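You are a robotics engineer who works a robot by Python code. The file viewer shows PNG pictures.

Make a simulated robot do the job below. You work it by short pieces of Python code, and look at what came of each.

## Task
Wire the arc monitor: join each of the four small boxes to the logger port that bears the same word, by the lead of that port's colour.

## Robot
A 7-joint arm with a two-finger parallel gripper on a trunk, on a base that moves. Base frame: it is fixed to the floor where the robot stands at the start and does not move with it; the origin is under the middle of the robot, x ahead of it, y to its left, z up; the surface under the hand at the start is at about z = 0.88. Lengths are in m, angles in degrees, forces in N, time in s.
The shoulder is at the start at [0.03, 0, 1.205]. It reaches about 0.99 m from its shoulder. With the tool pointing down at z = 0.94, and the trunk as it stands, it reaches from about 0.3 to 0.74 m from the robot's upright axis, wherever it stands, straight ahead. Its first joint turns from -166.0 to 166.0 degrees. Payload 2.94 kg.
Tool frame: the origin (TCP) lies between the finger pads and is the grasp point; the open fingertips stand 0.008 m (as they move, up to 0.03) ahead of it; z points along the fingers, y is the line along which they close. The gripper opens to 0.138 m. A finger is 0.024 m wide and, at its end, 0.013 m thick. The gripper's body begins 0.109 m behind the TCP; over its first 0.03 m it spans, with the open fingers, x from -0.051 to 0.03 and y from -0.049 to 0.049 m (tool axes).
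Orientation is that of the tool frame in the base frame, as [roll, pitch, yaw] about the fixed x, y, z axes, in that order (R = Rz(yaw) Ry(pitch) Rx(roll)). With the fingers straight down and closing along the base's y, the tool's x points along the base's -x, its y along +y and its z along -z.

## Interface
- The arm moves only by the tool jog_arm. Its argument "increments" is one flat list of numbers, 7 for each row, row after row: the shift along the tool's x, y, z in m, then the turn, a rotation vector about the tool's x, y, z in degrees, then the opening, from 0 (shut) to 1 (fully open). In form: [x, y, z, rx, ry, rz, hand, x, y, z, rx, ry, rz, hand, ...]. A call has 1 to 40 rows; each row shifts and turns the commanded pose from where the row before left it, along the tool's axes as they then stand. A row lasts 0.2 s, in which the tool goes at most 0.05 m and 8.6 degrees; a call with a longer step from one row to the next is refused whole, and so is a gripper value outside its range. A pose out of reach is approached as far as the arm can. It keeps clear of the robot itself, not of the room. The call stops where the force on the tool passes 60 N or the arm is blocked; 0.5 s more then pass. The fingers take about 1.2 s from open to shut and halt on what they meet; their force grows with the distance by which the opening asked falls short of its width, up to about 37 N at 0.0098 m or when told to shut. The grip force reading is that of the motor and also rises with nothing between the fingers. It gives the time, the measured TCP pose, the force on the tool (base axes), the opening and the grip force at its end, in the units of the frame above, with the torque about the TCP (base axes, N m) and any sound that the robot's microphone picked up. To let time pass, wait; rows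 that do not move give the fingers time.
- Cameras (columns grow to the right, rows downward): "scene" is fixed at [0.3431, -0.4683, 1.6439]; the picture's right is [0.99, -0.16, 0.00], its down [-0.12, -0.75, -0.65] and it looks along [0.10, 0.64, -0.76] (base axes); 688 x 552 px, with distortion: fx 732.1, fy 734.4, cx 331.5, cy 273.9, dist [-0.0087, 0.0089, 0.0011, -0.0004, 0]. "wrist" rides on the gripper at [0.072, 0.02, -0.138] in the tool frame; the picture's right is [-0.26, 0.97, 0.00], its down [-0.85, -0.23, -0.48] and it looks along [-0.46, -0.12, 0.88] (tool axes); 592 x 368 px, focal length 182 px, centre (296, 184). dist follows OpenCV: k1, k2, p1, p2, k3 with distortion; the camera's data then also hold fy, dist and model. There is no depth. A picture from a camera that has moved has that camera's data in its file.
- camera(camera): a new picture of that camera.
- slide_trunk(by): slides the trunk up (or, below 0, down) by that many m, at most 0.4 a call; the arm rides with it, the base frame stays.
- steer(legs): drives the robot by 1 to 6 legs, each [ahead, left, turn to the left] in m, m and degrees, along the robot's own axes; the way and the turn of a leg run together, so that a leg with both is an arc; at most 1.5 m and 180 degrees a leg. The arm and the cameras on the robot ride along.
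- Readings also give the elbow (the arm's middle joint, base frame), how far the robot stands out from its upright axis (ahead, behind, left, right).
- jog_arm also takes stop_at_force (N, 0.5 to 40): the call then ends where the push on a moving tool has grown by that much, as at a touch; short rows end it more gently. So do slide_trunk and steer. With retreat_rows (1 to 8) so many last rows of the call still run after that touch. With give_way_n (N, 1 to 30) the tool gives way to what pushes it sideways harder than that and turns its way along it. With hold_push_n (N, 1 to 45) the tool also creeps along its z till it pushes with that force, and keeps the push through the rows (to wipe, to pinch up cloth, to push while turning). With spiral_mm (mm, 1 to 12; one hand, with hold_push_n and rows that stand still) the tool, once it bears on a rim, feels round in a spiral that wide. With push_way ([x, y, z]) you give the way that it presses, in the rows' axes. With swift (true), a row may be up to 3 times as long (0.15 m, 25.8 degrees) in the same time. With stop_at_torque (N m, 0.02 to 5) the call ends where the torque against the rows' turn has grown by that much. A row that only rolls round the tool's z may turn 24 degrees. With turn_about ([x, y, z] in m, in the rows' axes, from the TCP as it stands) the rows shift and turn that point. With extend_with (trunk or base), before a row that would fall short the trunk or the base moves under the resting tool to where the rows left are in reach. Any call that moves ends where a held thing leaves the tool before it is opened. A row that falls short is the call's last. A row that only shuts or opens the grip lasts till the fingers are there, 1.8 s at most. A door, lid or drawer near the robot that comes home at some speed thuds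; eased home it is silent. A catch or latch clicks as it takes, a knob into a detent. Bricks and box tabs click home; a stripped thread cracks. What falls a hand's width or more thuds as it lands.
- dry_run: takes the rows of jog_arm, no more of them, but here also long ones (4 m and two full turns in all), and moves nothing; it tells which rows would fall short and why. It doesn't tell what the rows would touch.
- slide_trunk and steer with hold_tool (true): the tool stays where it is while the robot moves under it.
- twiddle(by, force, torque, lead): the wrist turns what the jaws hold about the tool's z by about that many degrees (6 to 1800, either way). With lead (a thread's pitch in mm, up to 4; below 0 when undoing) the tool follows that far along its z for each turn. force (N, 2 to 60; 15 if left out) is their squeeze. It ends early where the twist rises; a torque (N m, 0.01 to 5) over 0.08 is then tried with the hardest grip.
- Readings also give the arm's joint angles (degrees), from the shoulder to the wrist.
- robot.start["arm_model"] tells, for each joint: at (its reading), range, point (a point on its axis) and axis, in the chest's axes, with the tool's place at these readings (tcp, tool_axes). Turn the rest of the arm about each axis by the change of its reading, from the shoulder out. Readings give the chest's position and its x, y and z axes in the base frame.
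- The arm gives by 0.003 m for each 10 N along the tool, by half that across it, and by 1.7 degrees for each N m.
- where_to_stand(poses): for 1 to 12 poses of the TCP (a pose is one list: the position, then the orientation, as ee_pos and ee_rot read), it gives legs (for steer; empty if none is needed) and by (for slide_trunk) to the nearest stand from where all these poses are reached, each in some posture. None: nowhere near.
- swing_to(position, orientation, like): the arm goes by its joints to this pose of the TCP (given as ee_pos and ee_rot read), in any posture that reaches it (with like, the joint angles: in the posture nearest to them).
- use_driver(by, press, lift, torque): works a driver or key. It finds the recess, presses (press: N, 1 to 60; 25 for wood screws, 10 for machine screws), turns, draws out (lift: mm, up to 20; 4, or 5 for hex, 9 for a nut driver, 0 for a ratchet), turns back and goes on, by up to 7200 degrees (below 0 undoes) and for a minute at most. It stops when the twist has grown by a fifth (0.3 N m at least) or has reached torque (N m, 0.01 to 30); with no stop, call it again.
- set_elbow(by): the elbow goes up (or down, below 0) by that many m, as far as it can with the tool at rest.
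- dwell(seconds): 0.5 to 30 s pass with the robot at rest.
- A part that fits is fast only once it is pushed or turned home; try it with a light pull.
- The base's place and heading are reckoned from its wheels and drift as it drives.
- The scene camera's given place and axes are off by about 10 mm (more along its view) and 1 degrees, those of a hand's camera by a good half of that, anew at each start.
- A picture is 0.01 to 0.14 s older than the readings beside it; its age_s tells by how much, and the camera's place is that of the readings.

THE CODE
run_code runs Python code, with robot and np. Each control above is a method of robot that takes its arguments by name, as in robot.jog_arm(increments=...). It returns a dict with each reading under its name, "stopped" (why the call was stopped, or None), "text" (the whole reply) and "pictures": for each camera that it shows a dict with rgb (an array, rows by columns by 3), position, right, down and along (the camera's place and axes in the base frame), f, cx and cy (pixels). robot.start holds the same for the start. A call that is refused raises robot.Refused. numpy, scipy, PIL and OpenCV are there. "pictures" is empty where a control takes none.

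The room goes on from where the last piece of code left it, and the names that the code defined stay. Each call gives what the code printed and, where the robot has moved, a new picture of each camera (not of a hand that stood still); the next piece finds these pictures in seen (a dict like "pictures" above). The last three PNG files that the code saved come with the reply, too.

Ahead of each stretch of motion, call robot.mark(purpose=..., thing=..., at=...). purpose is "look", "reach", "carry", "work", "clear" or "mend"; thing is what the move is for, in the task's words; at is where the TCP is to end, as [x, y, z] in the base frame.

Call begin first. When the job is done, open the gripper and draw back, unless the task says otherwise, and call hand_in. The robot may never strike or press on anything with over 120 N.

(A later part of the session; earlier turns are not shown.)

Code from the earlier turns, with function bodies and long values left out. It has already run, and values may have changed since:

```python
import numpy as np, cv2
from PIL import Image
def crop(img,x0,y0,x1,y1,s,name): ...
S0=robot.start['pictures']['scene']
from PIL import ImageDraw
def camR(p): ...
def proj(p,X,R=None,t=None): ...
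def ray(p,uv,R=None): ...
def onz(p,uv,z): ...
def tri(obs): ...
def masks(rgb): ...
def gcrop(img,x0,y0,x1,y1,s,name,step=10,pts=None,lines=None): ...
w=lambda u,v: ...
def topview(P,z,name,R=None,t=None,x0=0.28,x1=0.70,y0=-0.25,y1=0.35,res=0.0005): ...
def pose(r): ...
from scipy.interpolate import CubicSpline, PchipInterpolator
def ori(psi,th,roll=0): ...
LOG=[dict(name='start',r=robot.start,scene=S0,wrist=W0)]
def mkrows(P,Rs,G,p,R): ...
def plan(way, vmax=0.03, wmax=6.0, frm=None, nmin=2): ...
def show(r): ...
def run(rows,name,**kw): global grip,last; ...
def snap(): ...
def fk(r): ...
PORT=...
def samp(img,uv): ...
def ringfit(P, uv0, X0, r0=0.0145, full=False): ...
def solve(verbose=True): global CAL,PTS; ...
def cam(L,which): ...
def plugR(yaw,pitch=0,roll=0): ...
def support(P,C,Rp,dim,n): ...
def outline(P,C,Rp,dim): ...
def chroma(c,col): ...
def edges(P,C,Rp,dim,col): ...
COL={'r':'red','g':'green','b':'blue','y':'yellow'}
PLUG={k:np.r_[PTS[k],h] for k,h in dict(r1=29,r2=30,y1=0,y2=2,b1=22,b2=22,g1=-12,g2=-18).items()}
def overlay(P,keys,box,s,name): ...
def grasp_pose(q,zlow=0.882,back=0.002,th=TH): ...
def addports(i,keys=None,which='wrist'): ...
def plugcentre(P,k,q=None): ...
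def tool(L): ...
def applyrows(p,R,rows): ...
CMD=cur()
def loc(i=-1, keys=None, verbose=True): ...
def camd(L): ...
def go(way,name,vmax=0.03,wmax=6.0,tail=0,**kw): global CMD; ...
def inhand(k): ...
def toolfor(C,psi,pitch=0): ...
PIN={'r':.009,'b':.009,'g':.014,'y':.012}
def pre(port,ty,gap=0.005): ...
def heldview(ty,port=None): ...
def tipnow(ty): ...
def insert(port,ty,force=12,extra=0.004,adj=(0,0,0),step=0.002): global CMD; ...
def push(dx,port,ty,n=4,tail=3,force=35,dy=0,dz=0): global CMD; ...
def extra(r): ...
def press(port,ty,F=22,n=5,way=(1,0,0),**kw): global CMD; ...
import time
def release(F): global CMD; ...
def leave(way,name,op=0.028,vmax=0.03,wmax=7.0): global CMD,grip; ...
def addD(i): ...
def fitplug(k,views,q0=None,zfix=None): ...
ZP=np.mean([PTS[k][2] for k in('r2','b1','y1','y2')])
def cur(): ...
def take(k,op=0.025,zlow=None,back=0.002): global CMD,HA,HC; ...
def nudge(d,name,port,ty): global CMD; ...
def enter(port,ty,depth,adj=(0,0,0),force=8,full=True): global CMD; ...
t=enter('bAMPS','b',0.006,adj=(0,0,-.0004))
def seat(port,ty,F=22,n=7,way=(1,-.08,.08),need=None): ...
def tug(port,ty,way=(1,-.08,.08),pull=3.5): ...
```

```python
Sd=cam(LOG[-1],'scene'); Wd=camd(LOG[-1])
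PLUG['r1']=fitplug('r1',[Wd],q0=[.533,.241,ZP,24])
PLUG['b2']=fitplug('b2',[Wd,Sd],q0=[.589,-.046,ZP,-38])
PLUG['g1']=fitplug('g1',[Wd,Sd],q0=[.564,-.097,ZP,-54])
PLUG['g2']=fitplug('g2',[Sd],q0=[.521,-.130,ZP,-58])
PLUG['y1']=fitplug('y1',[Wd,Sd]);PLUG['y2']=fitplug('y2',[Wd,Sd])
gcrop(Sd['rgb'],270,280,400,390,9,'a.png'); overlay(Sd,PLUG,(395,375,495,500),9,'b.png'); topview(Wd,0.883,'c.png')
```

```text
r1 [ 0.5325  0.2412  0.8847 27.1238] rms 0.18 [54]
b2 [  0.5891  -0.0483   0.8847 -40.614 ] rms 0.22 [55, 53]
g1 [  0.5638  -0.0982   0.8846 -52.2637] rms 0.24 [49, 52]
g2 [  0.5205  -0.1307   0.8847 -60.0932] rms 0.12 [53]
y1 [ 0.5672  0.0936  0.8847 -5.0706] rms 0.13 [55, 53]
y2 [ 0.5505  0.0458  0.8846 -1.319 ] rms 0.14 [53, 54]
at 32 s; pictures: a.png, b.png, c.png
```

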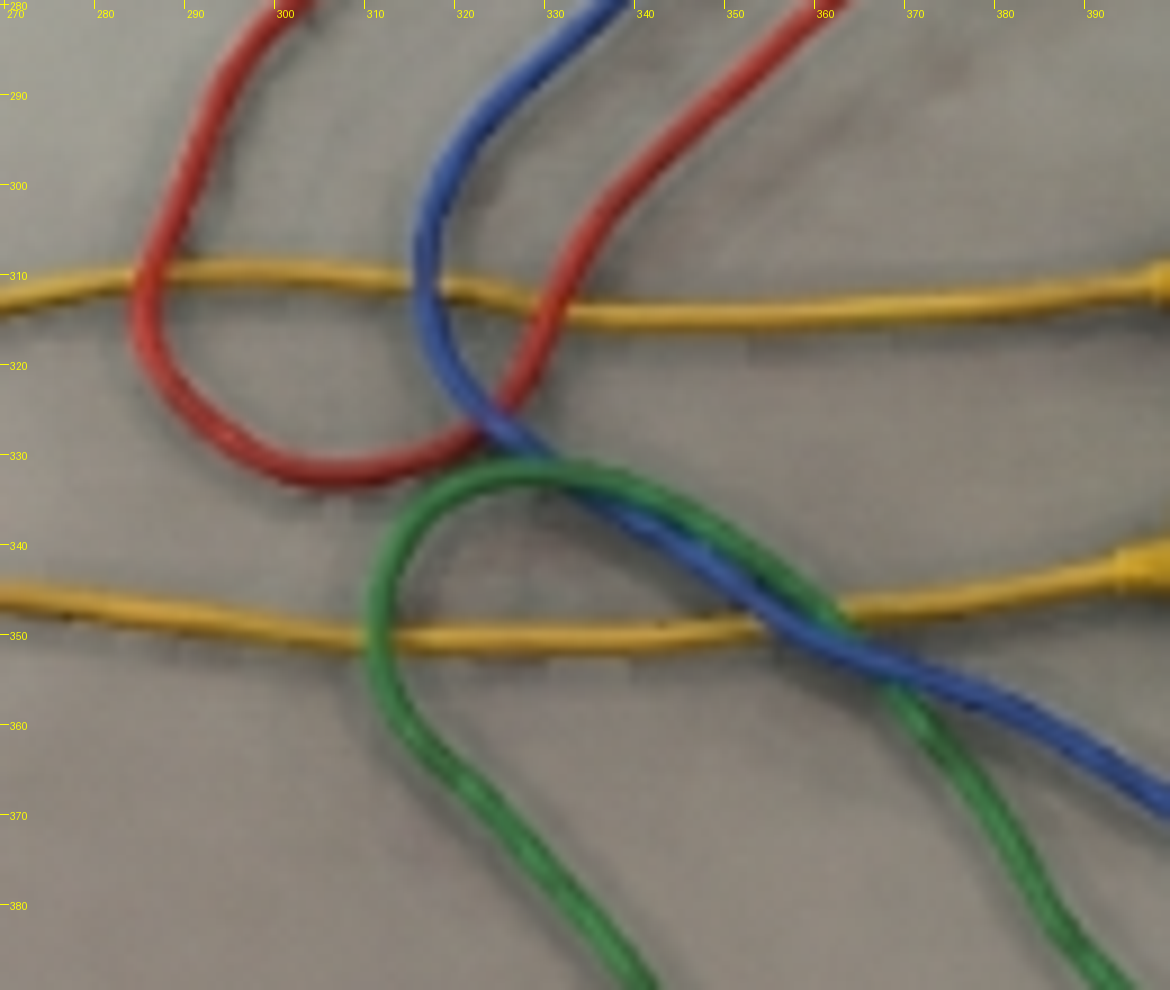

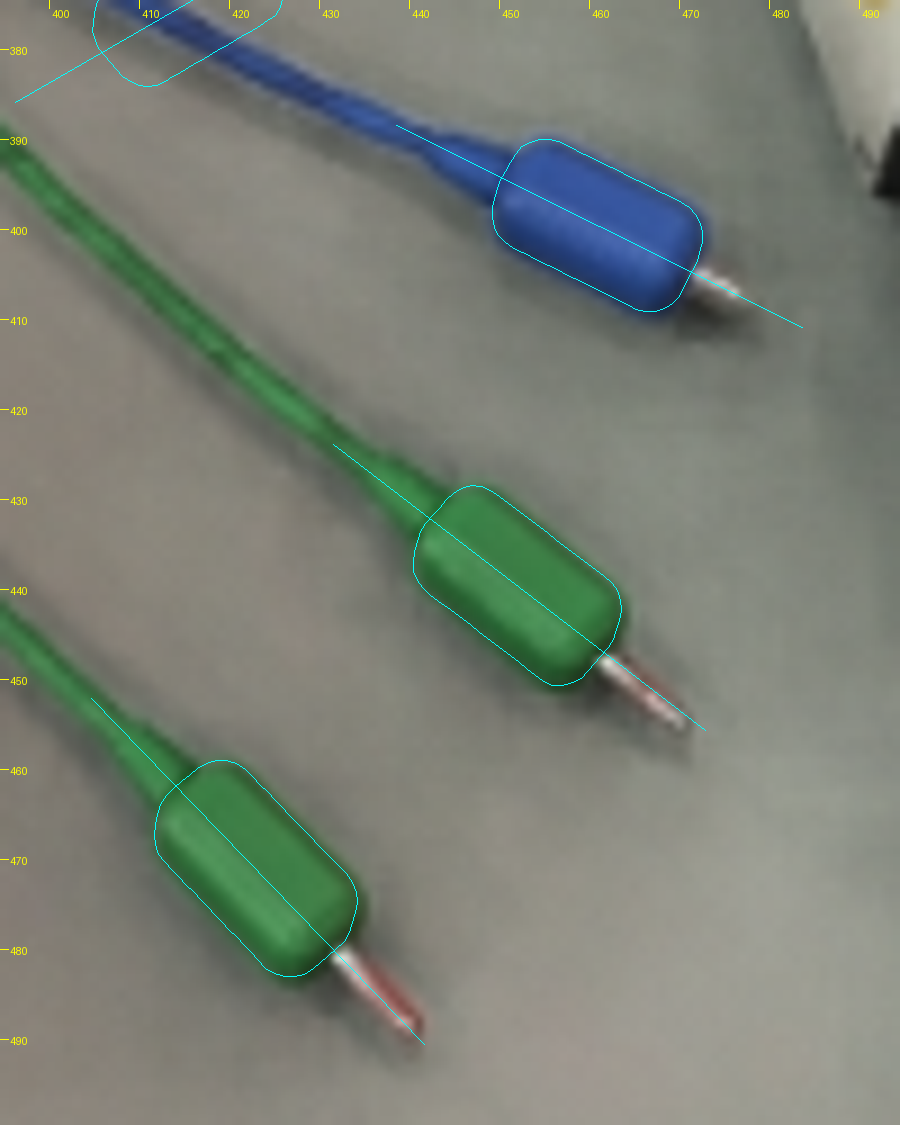

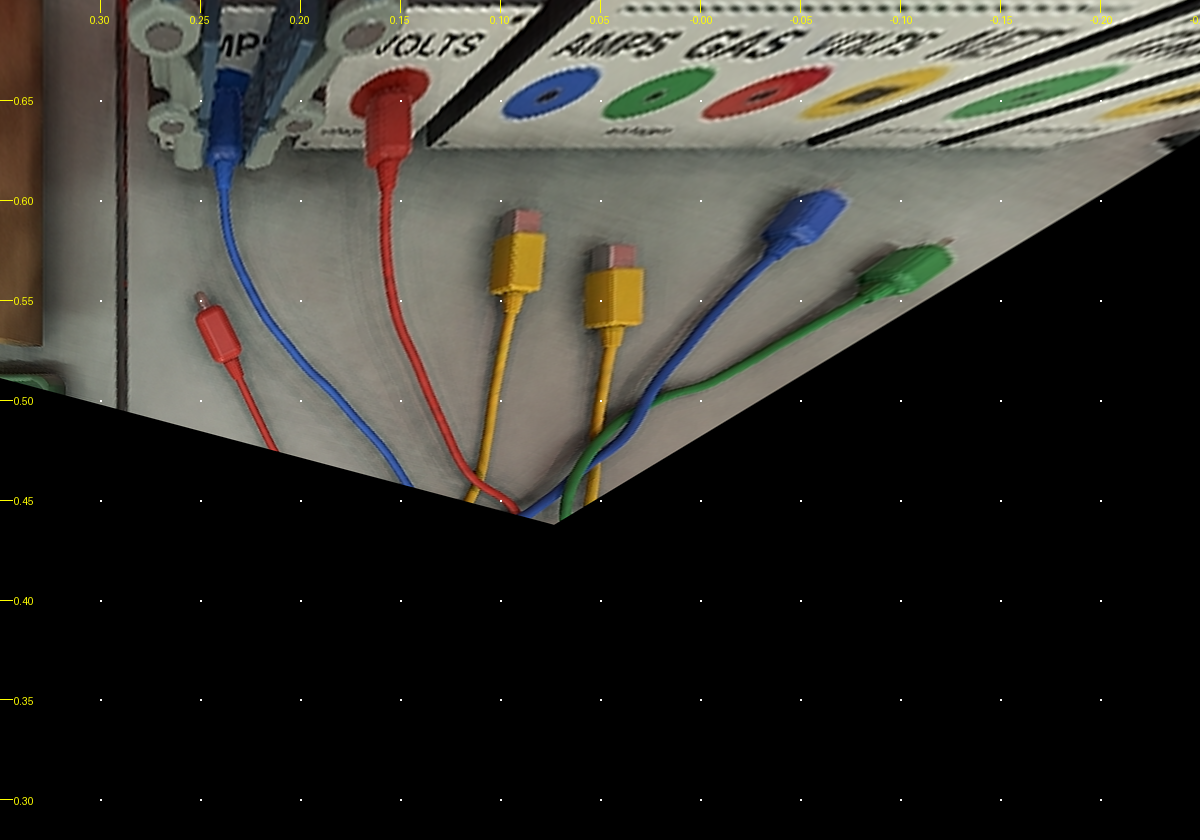

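```python
import scipy.linalg as sla, scipy.sparse as sp, os
print(os.cpu_count())
TR={'r':[(297,448),(320,490),(365,570),(405,650),(435,730),(457,790),(480,816),(508,824),(538,808),(551,772),(540,738),(510,650),(480,572),(440,508),(405,455),(383,417)],
'y':[(511,312),(509,355),(505,440),(495,520),(477,575),(467,630),(472,690),(492,733),(530,750),(565,736),(585,680),(605,605),(613,520),(610,440),(606,385),(605,345)],
'b':[(706,355),(724,395),(755,465),(780,535),(800,585),(835,660),(870,712),(905,725),(940,712),(958,675),(950,620),(930,568),(893,510),(860,450),(830,390),(810,345),(793,310)],
'g':[(894,308),(885,345),(875,400),(860,455),(835,515),(805,565),(785,615),(778,670),(790,715),(825,736),(860,724),(880,690),(905,630),(930,565),(950,495),(970,430),(987,385),(996,352)]}
Sc0=cam(LOG[0],'scene'); ZTAB=0.8777
def conv(pts):
    pts=np.array(pts,float); return onz(Sc0,proj(S0,np.c_[.7-pts[:,1]*.0005,.35-pts[:,0]*.0005,np.full(len(pts),.883)]),0.881)
NN=36; X0=[]; DS=[]
for c in 'rybg':
    q=conv(TR[c]); 
    for a,b in((0,1),(-1,-2)): q[a]+=0.007*(q[a]-q[b])/np.linalg.norm(q[a]-q[b])
    s=np.r_[0,np.cumsum(np.linalg.norm(np.diff(q,axis=0),axis=1))]; f=CubicSpline(s,q); qq=f(np.linspace(0,s[-1],600)); s=np.r_[0,np.cumsum(np.linalg.norm(np.diff(qq,axis=0),axis=1))]
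    u=np.linspace(0,s[-1],NN); X0.append(np.c_[[np.interp(u,s,qq[:,j]) for j in range(3)]].T); DS.append(s[-1]/(NN-1)); print(c,s[-1].round(3))
X0=np.concatenate(X0); RAD=np.tile(np.r_[.007,.007,.003,np.full(NN-6,.002),.003,.007,.007],4); X0[:,2]=RAD
for c,pt in(('r',(480,572)),('r',(543,742)),('b',(800,583)),('b',(872,712)),('b',(860,452)),('g',(930,566))):
    o='rybg'.index(c)*NN; d=np.linalg.norm(X0[o:o+NN,:2]-conv([pt])[0,:2],axis=1); X0[o:o+NN,2]+=.0046*np.exp(-(d/.025)**2)
SEG=np.array([o*NN+i for o in range(4) for i in range(NN-1)]); MID=np.array([o*NN+i for o in range(4) for i in range(1,NN-1)]); N=4*NN
L0=np.linalg.norm(X0[SEG+1]-X0[SEG],axis=1); ds=np.mean(DS)
def lat(X):
    t=X[MID+1]-X[MID-1]; t/=np.linalg.norm(t,axis=1)[:,None]; return np.c_[-t[:,1],t[:,0],0*t[:,0]]
K0=np.sum((X0[MID-1]-2*X0[MID]+X0[MID+1])*lat(X0),1)
D2=np.zeros((len(MID),N)); D2[np.arange(len(MID)),MID]=-2; D2[np.arange(len(MID)),MID-1]=1; D2[np.arange(len(MID)),MID+1]=1
BS=np.tile(np.r_[100,3,np.ones(NN-6),3,100],4); K0=K0*(BS==1)
SR=np.minimum(RAD[SEG],RAD[SEG+1]); IU=np.triu_indices(len(SEG),1); ok=(SEG[IU[1]]-SEG[IU[0]]>3)|(SEG[IU[1]]//NN!=SEG[IU[0]]//NN); IU=(IU[0][ok],IU[1][ok])
def segd(X,a,b):
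    p,u,q,v=X[a],X[a+1]-X[a],X[b],X[b+1]-X[b]; r=p-q; A=(u*u).sum(1);E=(v*v).sum(1);F=(v*r).sum(1);C=(u*r).sum(1);B=(u*v).sum(1)
    s=np.clip((B*F-C*E)/(A*E-B*B+1e-14),0,1); t=np.clip((B*s+F)/E,0,1); s=np.clip((B*t-C)/A,0,1); d=p+s[:,None]*u-q-t[:,None]*v; n=np.linalg.norm(d,axis=1)+1e-12
    return s,t,d/n[:,None],n
def simstep(X,fix,par,its=8):
    # force unit: weight of one cable node
    lg,al,mp,mu,muc=par; kb=(lg/ds)**3/ds*BS; Wt=np.ones(N); Wt[RAD>.005]=mp/2
    Xp=X.copy(); X=X.copy(); kc=4e4; ks=1e5; HB=np.kron(D2.T@(kb[:,None]*D2),np.eye(3))
    M=(X[SEG]+X[SEG+1])/2; near=np.linalg.norm(M[IU[0]]-M[IU[1]],axis=1)<.03; i0,i1=IU[0][near],IU[1][near]
    s,t,n0,d=segd(X,SEG[i0],SEG[i1]); m=d<SR[i0]+SR[i1]+.005; i0,i1,n0=i0[m],i1[m],n0[m]; a,b=SEG[i0],SEG[i1]; rs=SR[i0]+SR[i1]
    fi=np.array(list(fix)); fv=np.array([fix[k] for k in fi]).reshape(-1,3); I3=np.eye(3)
    def addblocks(H,idx,w_,B):
        for u in range(idx.shape[1]):
            for v in range(idx.shape[1]): np.add.at(H,(idx[:,u],slice(None),idx[:,v],slice(None)),(w_[:,u]*w_[:,v])[:,None,None]*B)
    for it in range(its):
        g=np.zeros((N,3)); H=HB.copy().reshape(N,3,N,3); ar=np.arange(N)
        g+=D2.T@(kb[:,None]*(D2@X-al*K0[:,None]*lat(X))); g[:,2]+=Wt
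        e=X[SEG+1]-X[SEG]; l=np.linalg.norm(e,axis=1); e/=l[:,None]; f=ks*(l-L0); np.add.at(g,SEG+1,f[:,None]*e); np.add.at(g,SEG,-f[:,None]*e)
        ee=e[:,:,None]*e[:,None,:]; addblocks(H,np.c_[SEG,SEG+1],np.tile([1.,-1],(len(SEG),1)),ks*ee+(np.clip(f,0,50)/l)[:,None,None]*(I3-ee))
        pen=np.maximum(RAD-X[:,2],0); kf=kc/4; g[:,2]-=kf*pen; H[ar,2,ar,2]+=kf*(X[:,2]<RAD+2e-5)
        u=(X-Xp)[:,:2]; wf=mu*np.minimum(kf*pen,4*Wt+4)/np.maximum(np.linalg.norm(u,axis=1),3e-5 if it else 4e-4); g[:,:2]+=wf[:,None]*u; H[ar,0,ar,0]+=wf; H[ar,1,ar,1]+=wf
        pw=np.maximum(X[:,0]-(.628-np.where(RAD>.005,.016,.002)),0)*(X[:,2]<.02); g[:,0]+=kc*pw; H[ar,0,ar,0]+=kc*(pw>0)
        if len(a):
            s,t,n,d=segd(X,a,b); fl=np.sum(n*n0,1)<0; n[fl]*=-1; d[fl]*=-1; m=d<rs+1e-4
            idx=np.c_[a,a+1,b,b+1][m]; w_=np.c_[1-s,s,t-1,-t][m]; n=n[m]; fn=kc/4*np.maximum(rs-d,0)[m]
            u=np.einsum('ck,ckj->cj',w_,(X-Xp)[idx]); u-=n*np.sum(u*n,1)[:,None]; wf=muc*np.minimum(fn,15)/np.maximum(np.linalg.norm(u,axis=1),3e-5 if it else 4e-4)
            F=-fn[:,None]*n+wf[:,None]*u
            for k in range(4): np.add.at(g,idx[:,k],w_[:,k,None]*F)
            nn=n[:,:,None]*n[:,None,:]; addblocks(H,idx,w_,kc/4*nn+wf[:,None,None]*(I3-nn))
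        g+=30*(X-Xp); H=H.reshape(3*N,3*N); H[np.diag_indices(3*N)]+=230
        if len(fi):
            g[fi]+=1e7*(X[fi]-fv); k=(fi[:,None]*3+np.arange(3)).ravel(); H[k,k]+=1e7
        dx=-sla.cho_solve(sla.cho_factor(H,check_finite=False),g.ravel(),check_finite=False).reshape(N,3)
        X+=dx*min(1,.0025/(np.abs(dx).max()+1e-12))
    return X
def ends(k):
    o='rybg'.index(k[0])*NN; return (o,o+1) if k[1]=='1' else (o+NN-1,o+NN-2)
def pstate(X,k):
    a,b=ends(k); c=(X[a]+X[b])/2; d=X[a]-X[b]; return np.r_[c,np.degrees(np.arctan2(d[1],d[0]))]
def simmove(X,fix,k,way,par,step=.002):
    P=np.array([pstate(X,k)]+[[w_[0],w_[1],w_[2]-ZTAB,w_[3]] for w_ in way]); s=np.r_[0,np.cumsum(np.linalg.norm(np.diff(P[:,:3],axis=0),axis=1)+1e-6)]
    Q=PchipInterpolator(s,P)(np.linspace(0,s[-1],int(s[-1]/step)+2)); Q=np.r_[Q,[Q[-1]]*5]; a,b=ends(k); fix=dict(fix); hl=np.linalg.norm(X[a]-X[b])/2
    for q in Q:
        h=np.array([np.cos(np.radians(q[3])),np.sin(np.radians(q[3])),0]); fix[a]=q[:3]+hl*h; fix[b]=q[:3]-hl*h; X=simstep(X,fix,par)
    return X,fix
def drawsim(X,title=''):
    sc=0.001; im=Image.new('RGB',(600,420),(170,170,165)); d=ImageDraw.Draw(im); f=lambda p:((.35-p[1])/sc,(.7-p[0])/sc)
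    d.line([0,72,600,72],fill=0)
    for k in PORT: u,v=f(PTS[k]); d.text((u-15,v-14),k,fill=0)
    for i in sorted(SEG,key=lambda i:X[i,2]+X[i+1,2]): d.line([*f(X[i]),*f(X[i+1])],fill=['red','yellow','blue','green'][i//NN],width=14 if min(RAD[i],RAD[i+1])>.005 else 4)
    d.text((5,5),title,fill=0); return im
def grid(ims,name,nc=2):
    G=Image.new('RGB',(600*nc,420*((len(ims)+nc-1)//nc)))
    for i,im in enumerate(ims): G.paste(im,(i%nc*600,i//nc*420))
    G.save(name)
W1=[(.525,.1635,.907,26),(.6,.175,.9154,0),(.614,.175,.9154,0)]
W2=[(.541,.012,.925,24),(.532,.10,.958,24),(.552,.208,.952,14),(.585,.2405,.921,2),(.614,.243,.9154,0)]
t0=time.time(); ims=[]; RES={}
for par in[(.06,1,6,.5,.3),(.06,.5,6,.5,.3)]:
    X=X0.copy(); X,fx=simmove(X,{},'r2',W1,par); ims.append(drawsim(X,str(par))); X,fx=simmove(X,fx,'b1',W2,par); ims.append(drawsim(X)); RES[par]=(X,fx)
    print(par,{k:pstate(X,k)[[0,1,3]].round(3).tolist() for k in('r1','b2','g1','g2','y1','y2')},time.time()-t0)
grid(ims,'a.png')
```

```text
2
r 0.481
y 0.48
b 0.484
g 0.479
(0.06, 1, 6, 0.5, 0.3) {'r1': [0.506, 0.211, 8.456], 'b2': [0.576, -0.081, -6.853], 'g1': [0.569, -0.095, -15.865], 'g2': [0.545, -0.1, -54.2], 'y1': [0.569, 0.097, -2.459], 'y2': [0.551, 0.049, 3.393]} 8.601027250289917
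(0.06, 0.5, 6, 0.5, 0.3) {'r1': [0.501, 0.206, 5.603], 'b2': [0.578, -0.085, 5.019], 'g1': [0.568, -0.099, -13.673], 'g2': [0.548, -0.099, -35.452], 'y1': [0.569, 0.096, -4.103], 'y2': [0.55, 0.049, 4.28]} 17.46340298652649
at 32 s; pictures: a.png
```

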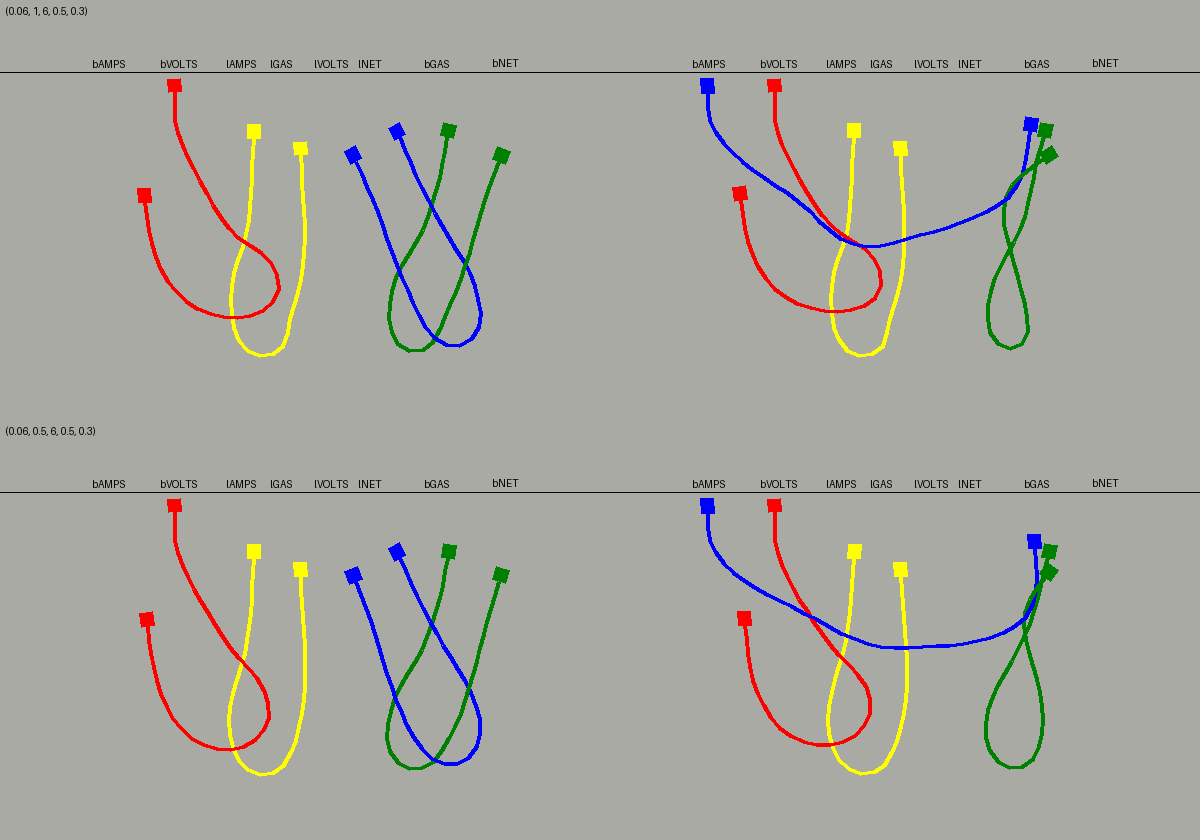

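```python
TGT={'r1':(.5325,.2412,27),'b2':(.589,-.048,-41),'g1':(.564,-.098,-52),'g2':(.5205,-.131,-60),'y1':(.567,.0936,-5),'y2':(.5505,.046,-1)}
def score(X): return sum(np.linalg.norm(pstate(X,k)[:2]-v[:2])*1e3+abs(pstate(X,k)[3]-v[2])*.5 for k,v in TGT.items())
t0=time.time(); ims=[]
for par in[(.09,1,6,.5,.3),(.09,1,2,.5,.3),(.12,1,4,.5,.3),(.09,1,4,.2,.3),(.12,1,8,.25,.5),(.15,1,6,.4,.6)]:
    X=X0.copy(); X,fx=simmove(X,{},'r2',W1,par); X,fx=simmove(X,fx,'b1',W2,par); ims.append(drawsim(X,str(par))); RES[par]=(X,fx)
    print(par,round(score(X)),{k:pstate(X,k)[[0,1,3]].round(3).tolist() for k in TGT},round(time.time()-t0))
grid(ims,'a.png')
```

```text
(0.09, 1, 6, 0.5, 0.3) 232 {'r1': [0.532, 0.266, 47.225], 'b2': [0.565, -0.077, -65.183], 'g1': [0.568, -0.099, -20.009], 'g2': [0.573, -0.056, -8.274], 'y1': [0.569, 0.096, -2.928], 'y2': [0.551, 0.049, 3.065]} 8
(0.09, 1, 2, 0.5, 0.3) 256 {'r1': [0.531, 0.277, 48.56], 'b2': [0.55, -0.068, -64.793], 'g1': [0.566, -0.105, -19.734], 'g2': [0.568, -0.054, -0.11], 'y1': [0.569, 0.096, -2.887], 'y2': [0.551, 0.049, 2.82]} 16
(0.12, 1, 4, 0.5, 0.3) 102 {'r1': [0.551, 0.284, 44.745], 'b2': [0.57, -0.051, -53.9], 'g1': [0.562, -0.099, -54.186], 'g2': [0.518, -0.123, -61.75], 'y1': [0.568, 0.097, -2.708], 'y2': [0.552, 0.05, 0.478]} 24
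(0.09, 1, 4, 0.2, 0.3) 223 {'r1': [0.559, 0.286, 43.543], 'b2': [0.573, -0.089, -45.481], 'g1': [0.554, -0.089, -54.166], 'g2': [0.539, -0.093, -76.13], 'y1': [0.568, 0.099, -7.66], 'y2': [0.566, 0.085, -5.349]} 31
(0.12, 1, 8, 0.25, 0.5) 178 {'r1': [0.573, 0.283, 35.483], 'b2': [0.573, -0.045, -52.972], 'g1': [0.553, -0.083, -57.635], 'g2': [0.503, -0.099, -66.628], 'y1': [0.57, 0.096, -9.405], 'y2': [0.561, 0.07, -0.448]} 39
(0.15, 1, 6, 0.4, 0.6) 241 {'r1': [0.588, 0.282, 28.423], 'b2': [0.563, -0.021, -49.763], 'g1': [0.542, -0.076, -57.708], 'g2': [0.495, -0.089, -66.807], 'y1': [0.569, 0.096, -6.545], 'y2': [0.56, 0.08, 6.736]} 46
at 32 s; pictures: a.png
```

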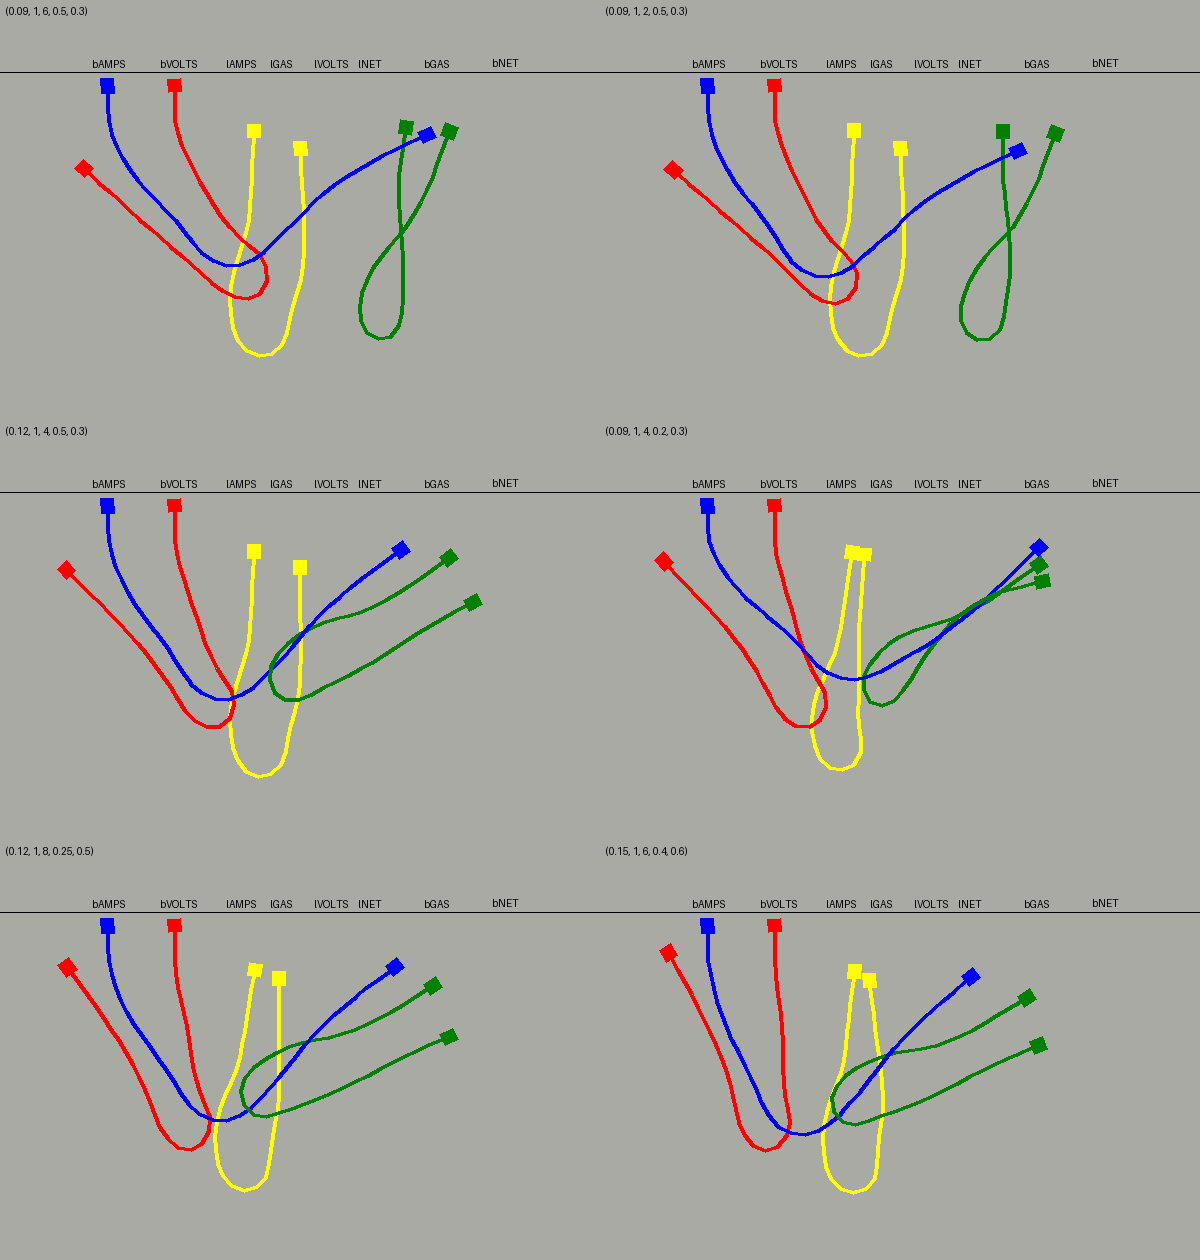

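```python
t0=time.time(); ims=[]
for par in[(.11,1,10,.6,.3),(.12,1,14,.6,.3),(.11,1,8,.9,.5),(.12,1,10,.9,.5),(.105,1,14,.5,.5),(.13,1,16,.8,.4)]:
    X=X0.copy(); X,fx=simmove(X,{},'r2',W1,par); X,fx=simmove(X,fx,'b1',W2,par); ims.append(drawsim(X,str(par))); RES[par]=(X,fx)
    print(par,round(score(X)),{k:pstate(X,k)[[0,1,3]].round(3).tolist() for k in TGT},round(time.time()-t0))
grid(ims,'a.png')
```

```text
(0.11, 1, 10, 0.6, 0.3) 76 {'r1': [0.536, 0.266, 46.874], 'b2': [0.589, -0.063, -51.813], 'g1': [0.566, -0.103, -52.719], 'g2': [0.526, -0.131, -60.027], 'y1': [0.569, 0.097, -2.882], 'y2': [0.551, 0.049, 2.626]} 7
(0.12, 1, 14, 0.6, 0.3) 72 {'r1': [0.54, 0.267, 46.9], 'b2': [0.586, -0.056, -50.509], 'g1': [0.567, -0.102, -53.735], 'g2': [0.526, -0.133, -61.538], 'y1': [0.569, 0.097, -2.874], 'y2': [0.551, 0.049, 2.837]} 16
(0.11, 1, 8, 0.9, 0.5) 183 {'r1': [0.527, 0.26, 47.224], 'b2': [0.583, -0.08, -36.219], 'g1': [0.572, -0.09, -25.278], 'g2': [0.566, -0.069, -46.096], 'y1': [0.569, 0.097, -2.705], 'y2': [0.551, 0.049, 3.7]} 26
(0.12, 1, 10, 0.9, 0.5) 72 {'r1': [0.53, 0.263, 48.535], 'b2': [0.588, -0.064, -49.702], 'g1': [0.566, -0.102, -50.723], 'g2': [0.525, -0.131, -60.036], 'y1': [0.569, 0.097, -2.745], 'y2': [0.551, 0.049, 2.246]} 35
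(0.105, 1, 14, 0.5, 0.5) 130 {'r1': [0.537, 0.264, 45.645], 'b2': [0.592, -0.067, -27.011], 'g1': [0.563, -0.097, -47.445], 'g2': [0.543, -0.095, -73.209], 'y1': [0.569, 0.096, -1.858], 'y2': [0.556, 0.05, -13.774]} 47
(0.13, 1, 16, 0.8, 0.4) 71 {'r1': [0.533, 0.262, 48.451], 'b2': [0.581, -0.054, -49.983], 'g1': [0.567, -0.102, -53.32], 'g2': [0.528, -0.136, -61.478], 'y1': [0.569, 0.097, -2.774], 'y2': [0.551, 0.049, 2.936]} 59
at 32 s; pictures: a.png
```

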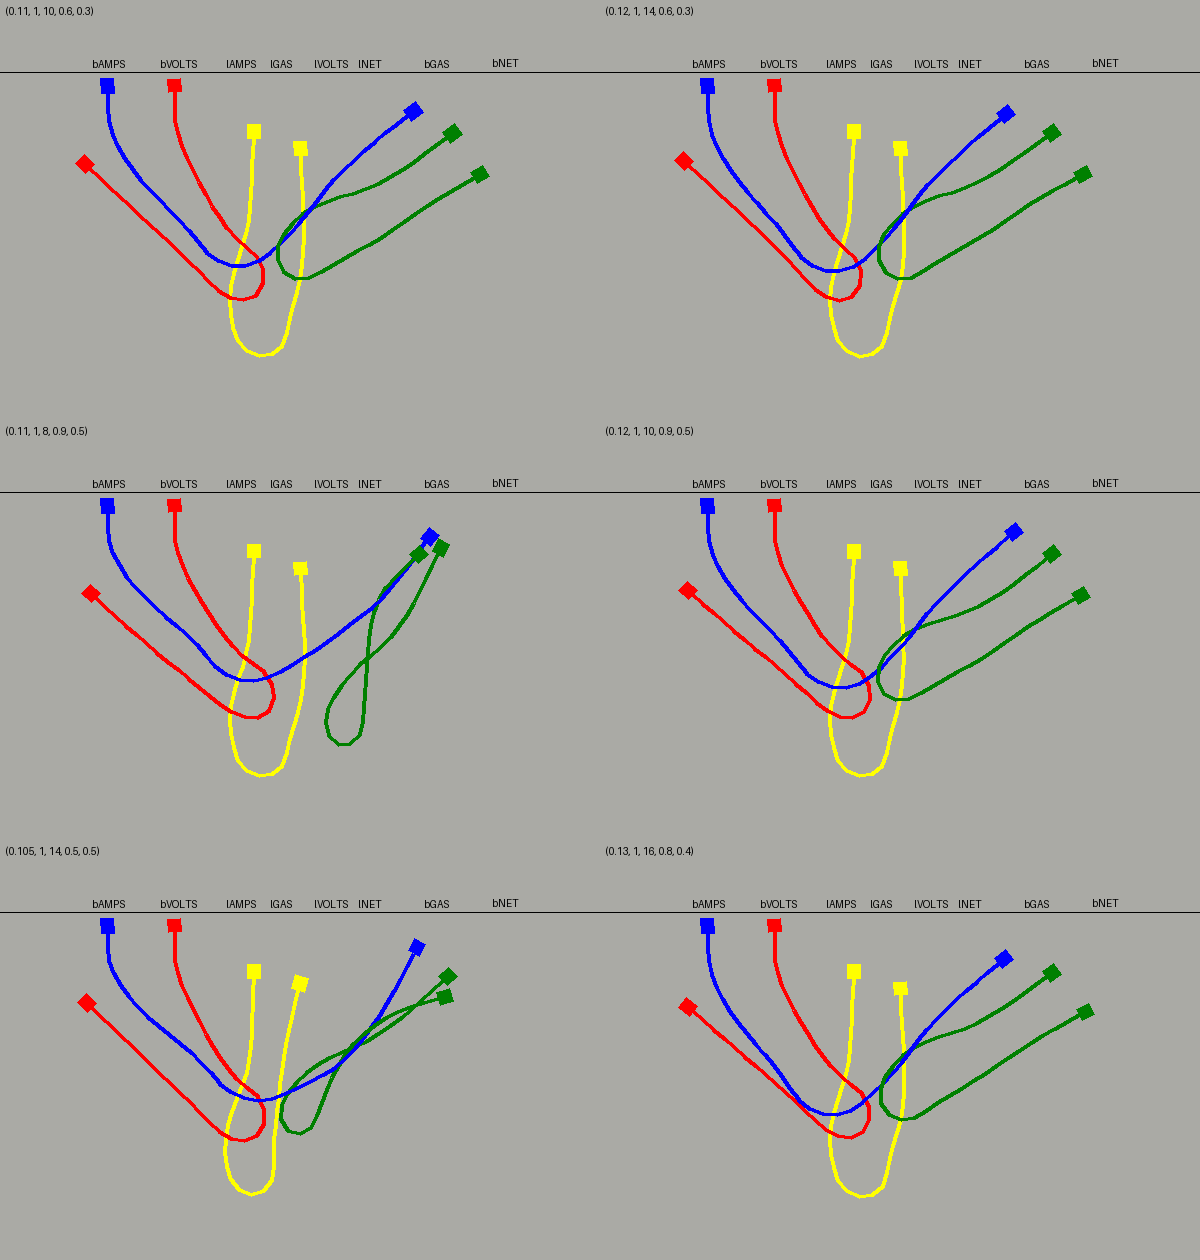

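```python
PAR=(.12,1,14,.6,.3); XS,FX=RES[PAR]
def carrypath(q,port,h=.945,xm=.56):
    P=PTS[port]; dy=P[1]-q[1]; sg=np.sign(dy)
    if abs(dy)<.05: return [(q[0]+.2*(.585-q[0]),q[1]+.2*dy,.905,q[3]*.8),(.585,P[1]-.1*dy,.916,q[3]*.1),(.598,P[1],.9154,0),(.614,P[1],.9154,0)]
    return [(q[0]+.1*(xm-q[0]),q[1]+.04*dy,.915,q[3]*.9),((q[0]+xm)/2,q[1]+.35*dy,h,q[3]*.5),(xm,q[1]+.8*dy,h-.005,q[3]*.1),(.585,P[1]-.002*sg,.92,0),(.598,P[1],.9154,0),(.614,P[1],.9154,0)]
def trymove(st,k,port,par=None,**kw):
    return simmove(st[0],st[1],k,carrypath(pstate(st[0],k),port,**kw),par or PAR)
ims=[]; T1={}
for k,port in[('b2','lAMPS'),('y2','bNET'),('y1','bNET'),('g1','bGAS'),('g2','bGAS'),('y2','lNET'),('r1','lVOLTS'),('g1','lGAS')]:
    T1[k,port]=trymove((XS,FX),k,port); ims.append(drawsim(T1[k,port][0],k+' '+port))
grid(ims,'a.png')
```

```text
at 32 s; pictures: a.png
```

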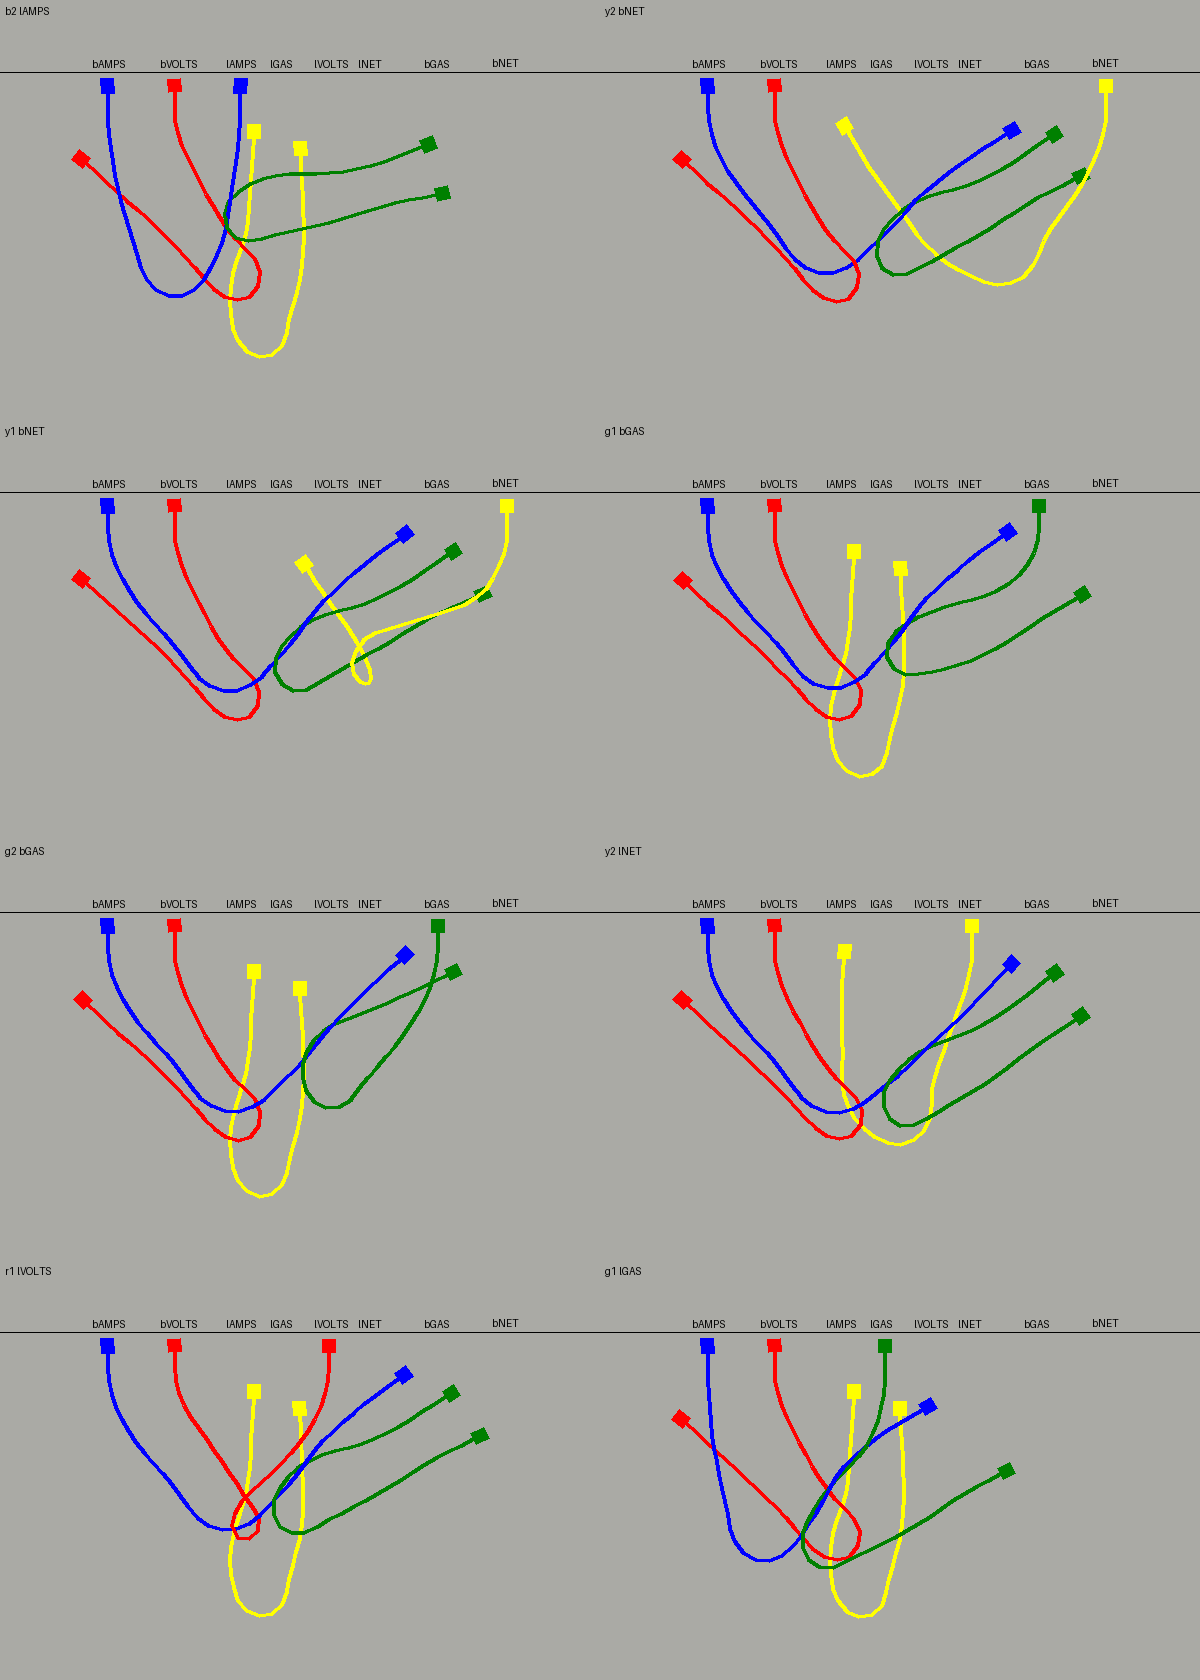

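```python
ims=[]; T2={}
PA=[(.553,.04,.897,-5),(.566,-.01,.908,-14),(.572,-.08,.912,-14),(.58,-.14,.915,-5),(.596,-.157,.9152,0),(.614,-.157,.9152,0)]
st=(XS,FX)
for j in range(1,6):
    st=simmove(st[0],st[1],'y2',[PA[j-1],PA[j]] if j==1 else [PA[j]],PAR); 
    if j<5: ims.append(drawsim(st[0],'y2 step %d '%j+str({k:round(pstate(st[0],k)[2],3) for k in('b2','g1','g2')})))
T2['A']=st
for k,port in[('y1','lNET'),('b2','lAMPS'),('g1','lGAS'),('g2','bGAS')]:
    st=trymove(st,k,port,h=.925 if k=='y1' else .945); T2[k]=st; ims.append(drawsim(st[0],k+' '+port))
grid(ims,'a.png')
```

```text
at 32 s; pictures: a.png
```

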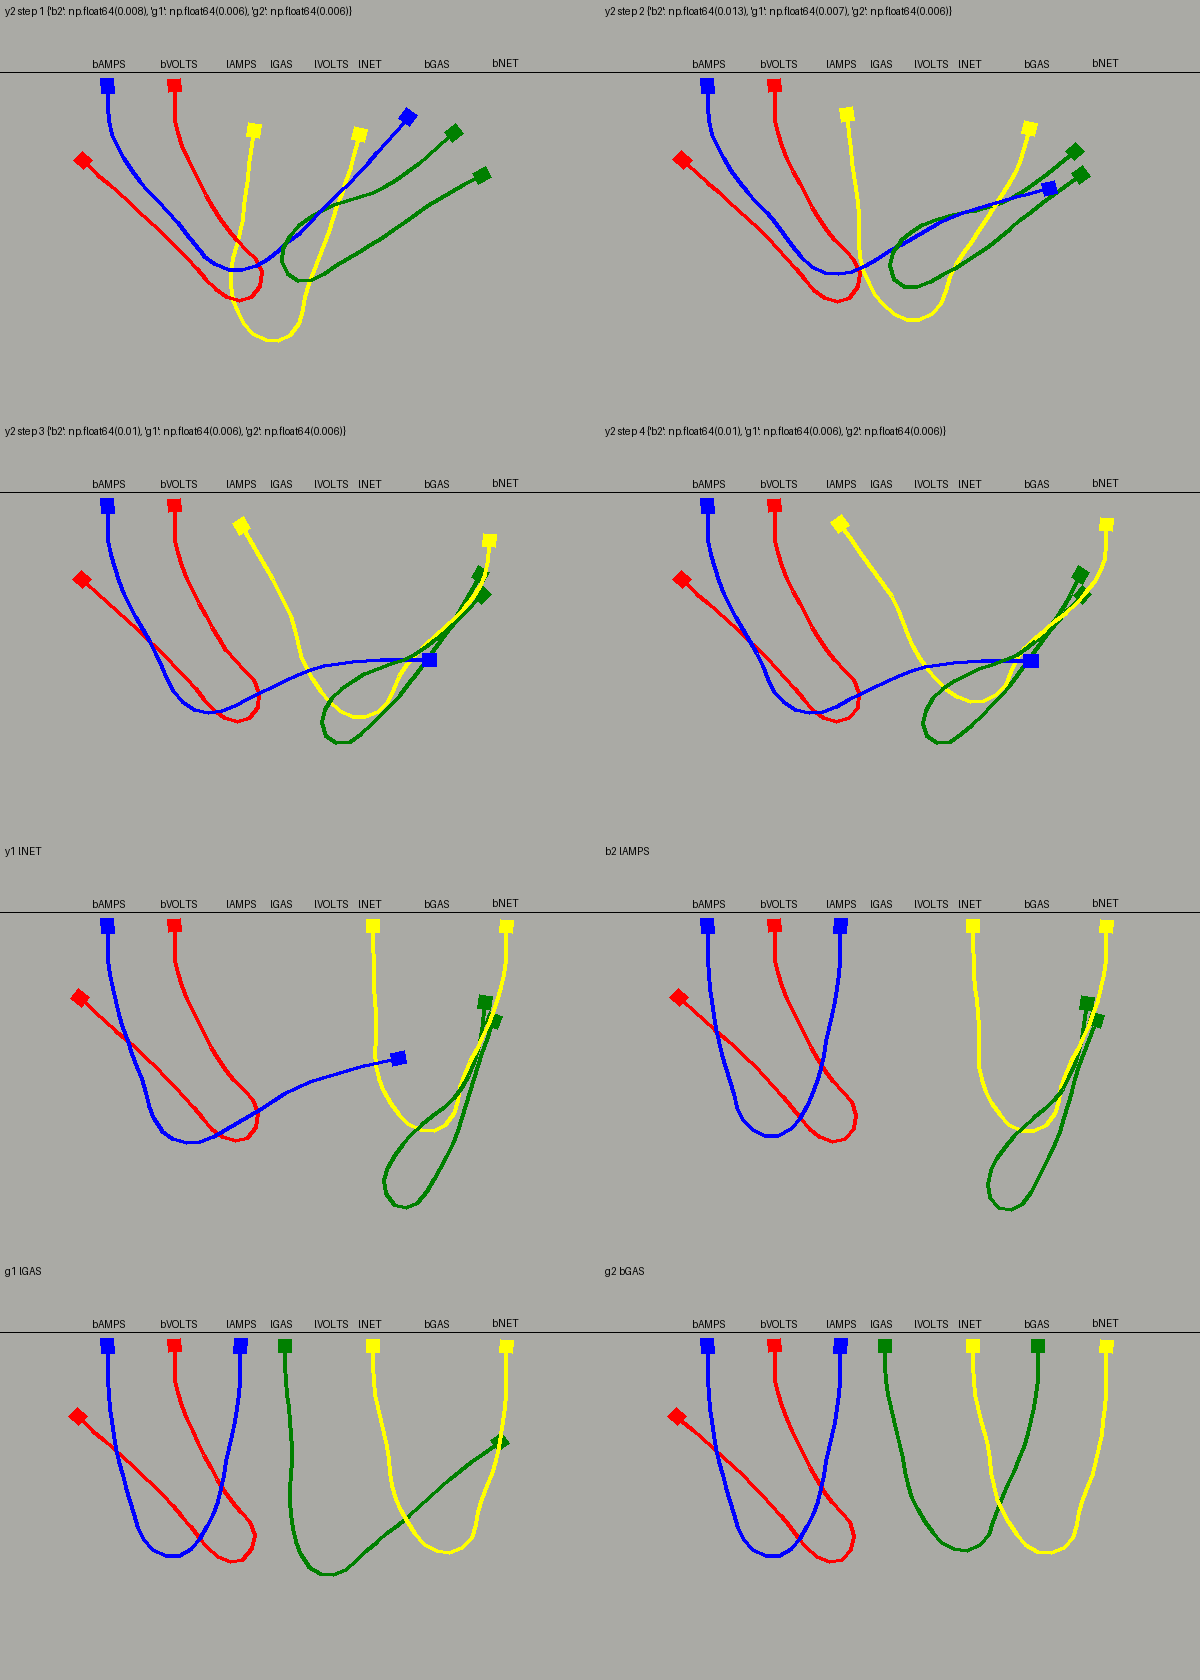

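```python
co=simstep.__code__; simstep.__code__=co.replace(co_consts=tuple(1.6e5 if c==4e4 else 4e5 if c==1e5 else c for c in co.co_consts))
def runseq(st,seq,ims,par=None):
    out=[]
    for m in seq:
        st=trymove(st,m[0],m[1],par,**(m[2] if len(m)>2 else {})); out.append(st); ims.append(drawsim(st[0],m[0]+' '+m[1]))
    return out
t0=time.time(); ims=[]
Q2=runseq((XS,FX),[('b2','lAMPS'),('y1','lNET'),('g2','bGAS'),('y2','bNET'),('g1','lGAS'),('r1','lVOLTS')],ims); grid(ims,'a.png'); ims=[]
Q3=runseq((XS,FX),[('y2','lNET',dict(h=.92)),('y1','bNET'),('b2','lAMPS'),('g1','lGAS'),('g2','bGAS'),('r1','lVOLTS')],ims); grid(ims,'b.png'); ims=[]
Q4=runseq((XS,FX),[('y1','bNET'),('b2','lAMPS'),('y2','lNET'),('g1','lGAS'),('g2','bGAS'),('r1','lVOLTS')],ims); grid(ims,'c.png'); print(time.time()-t0)
```

```text
70.02457618713379
at 32 s; pictures: a.png, b.png, c.png
```

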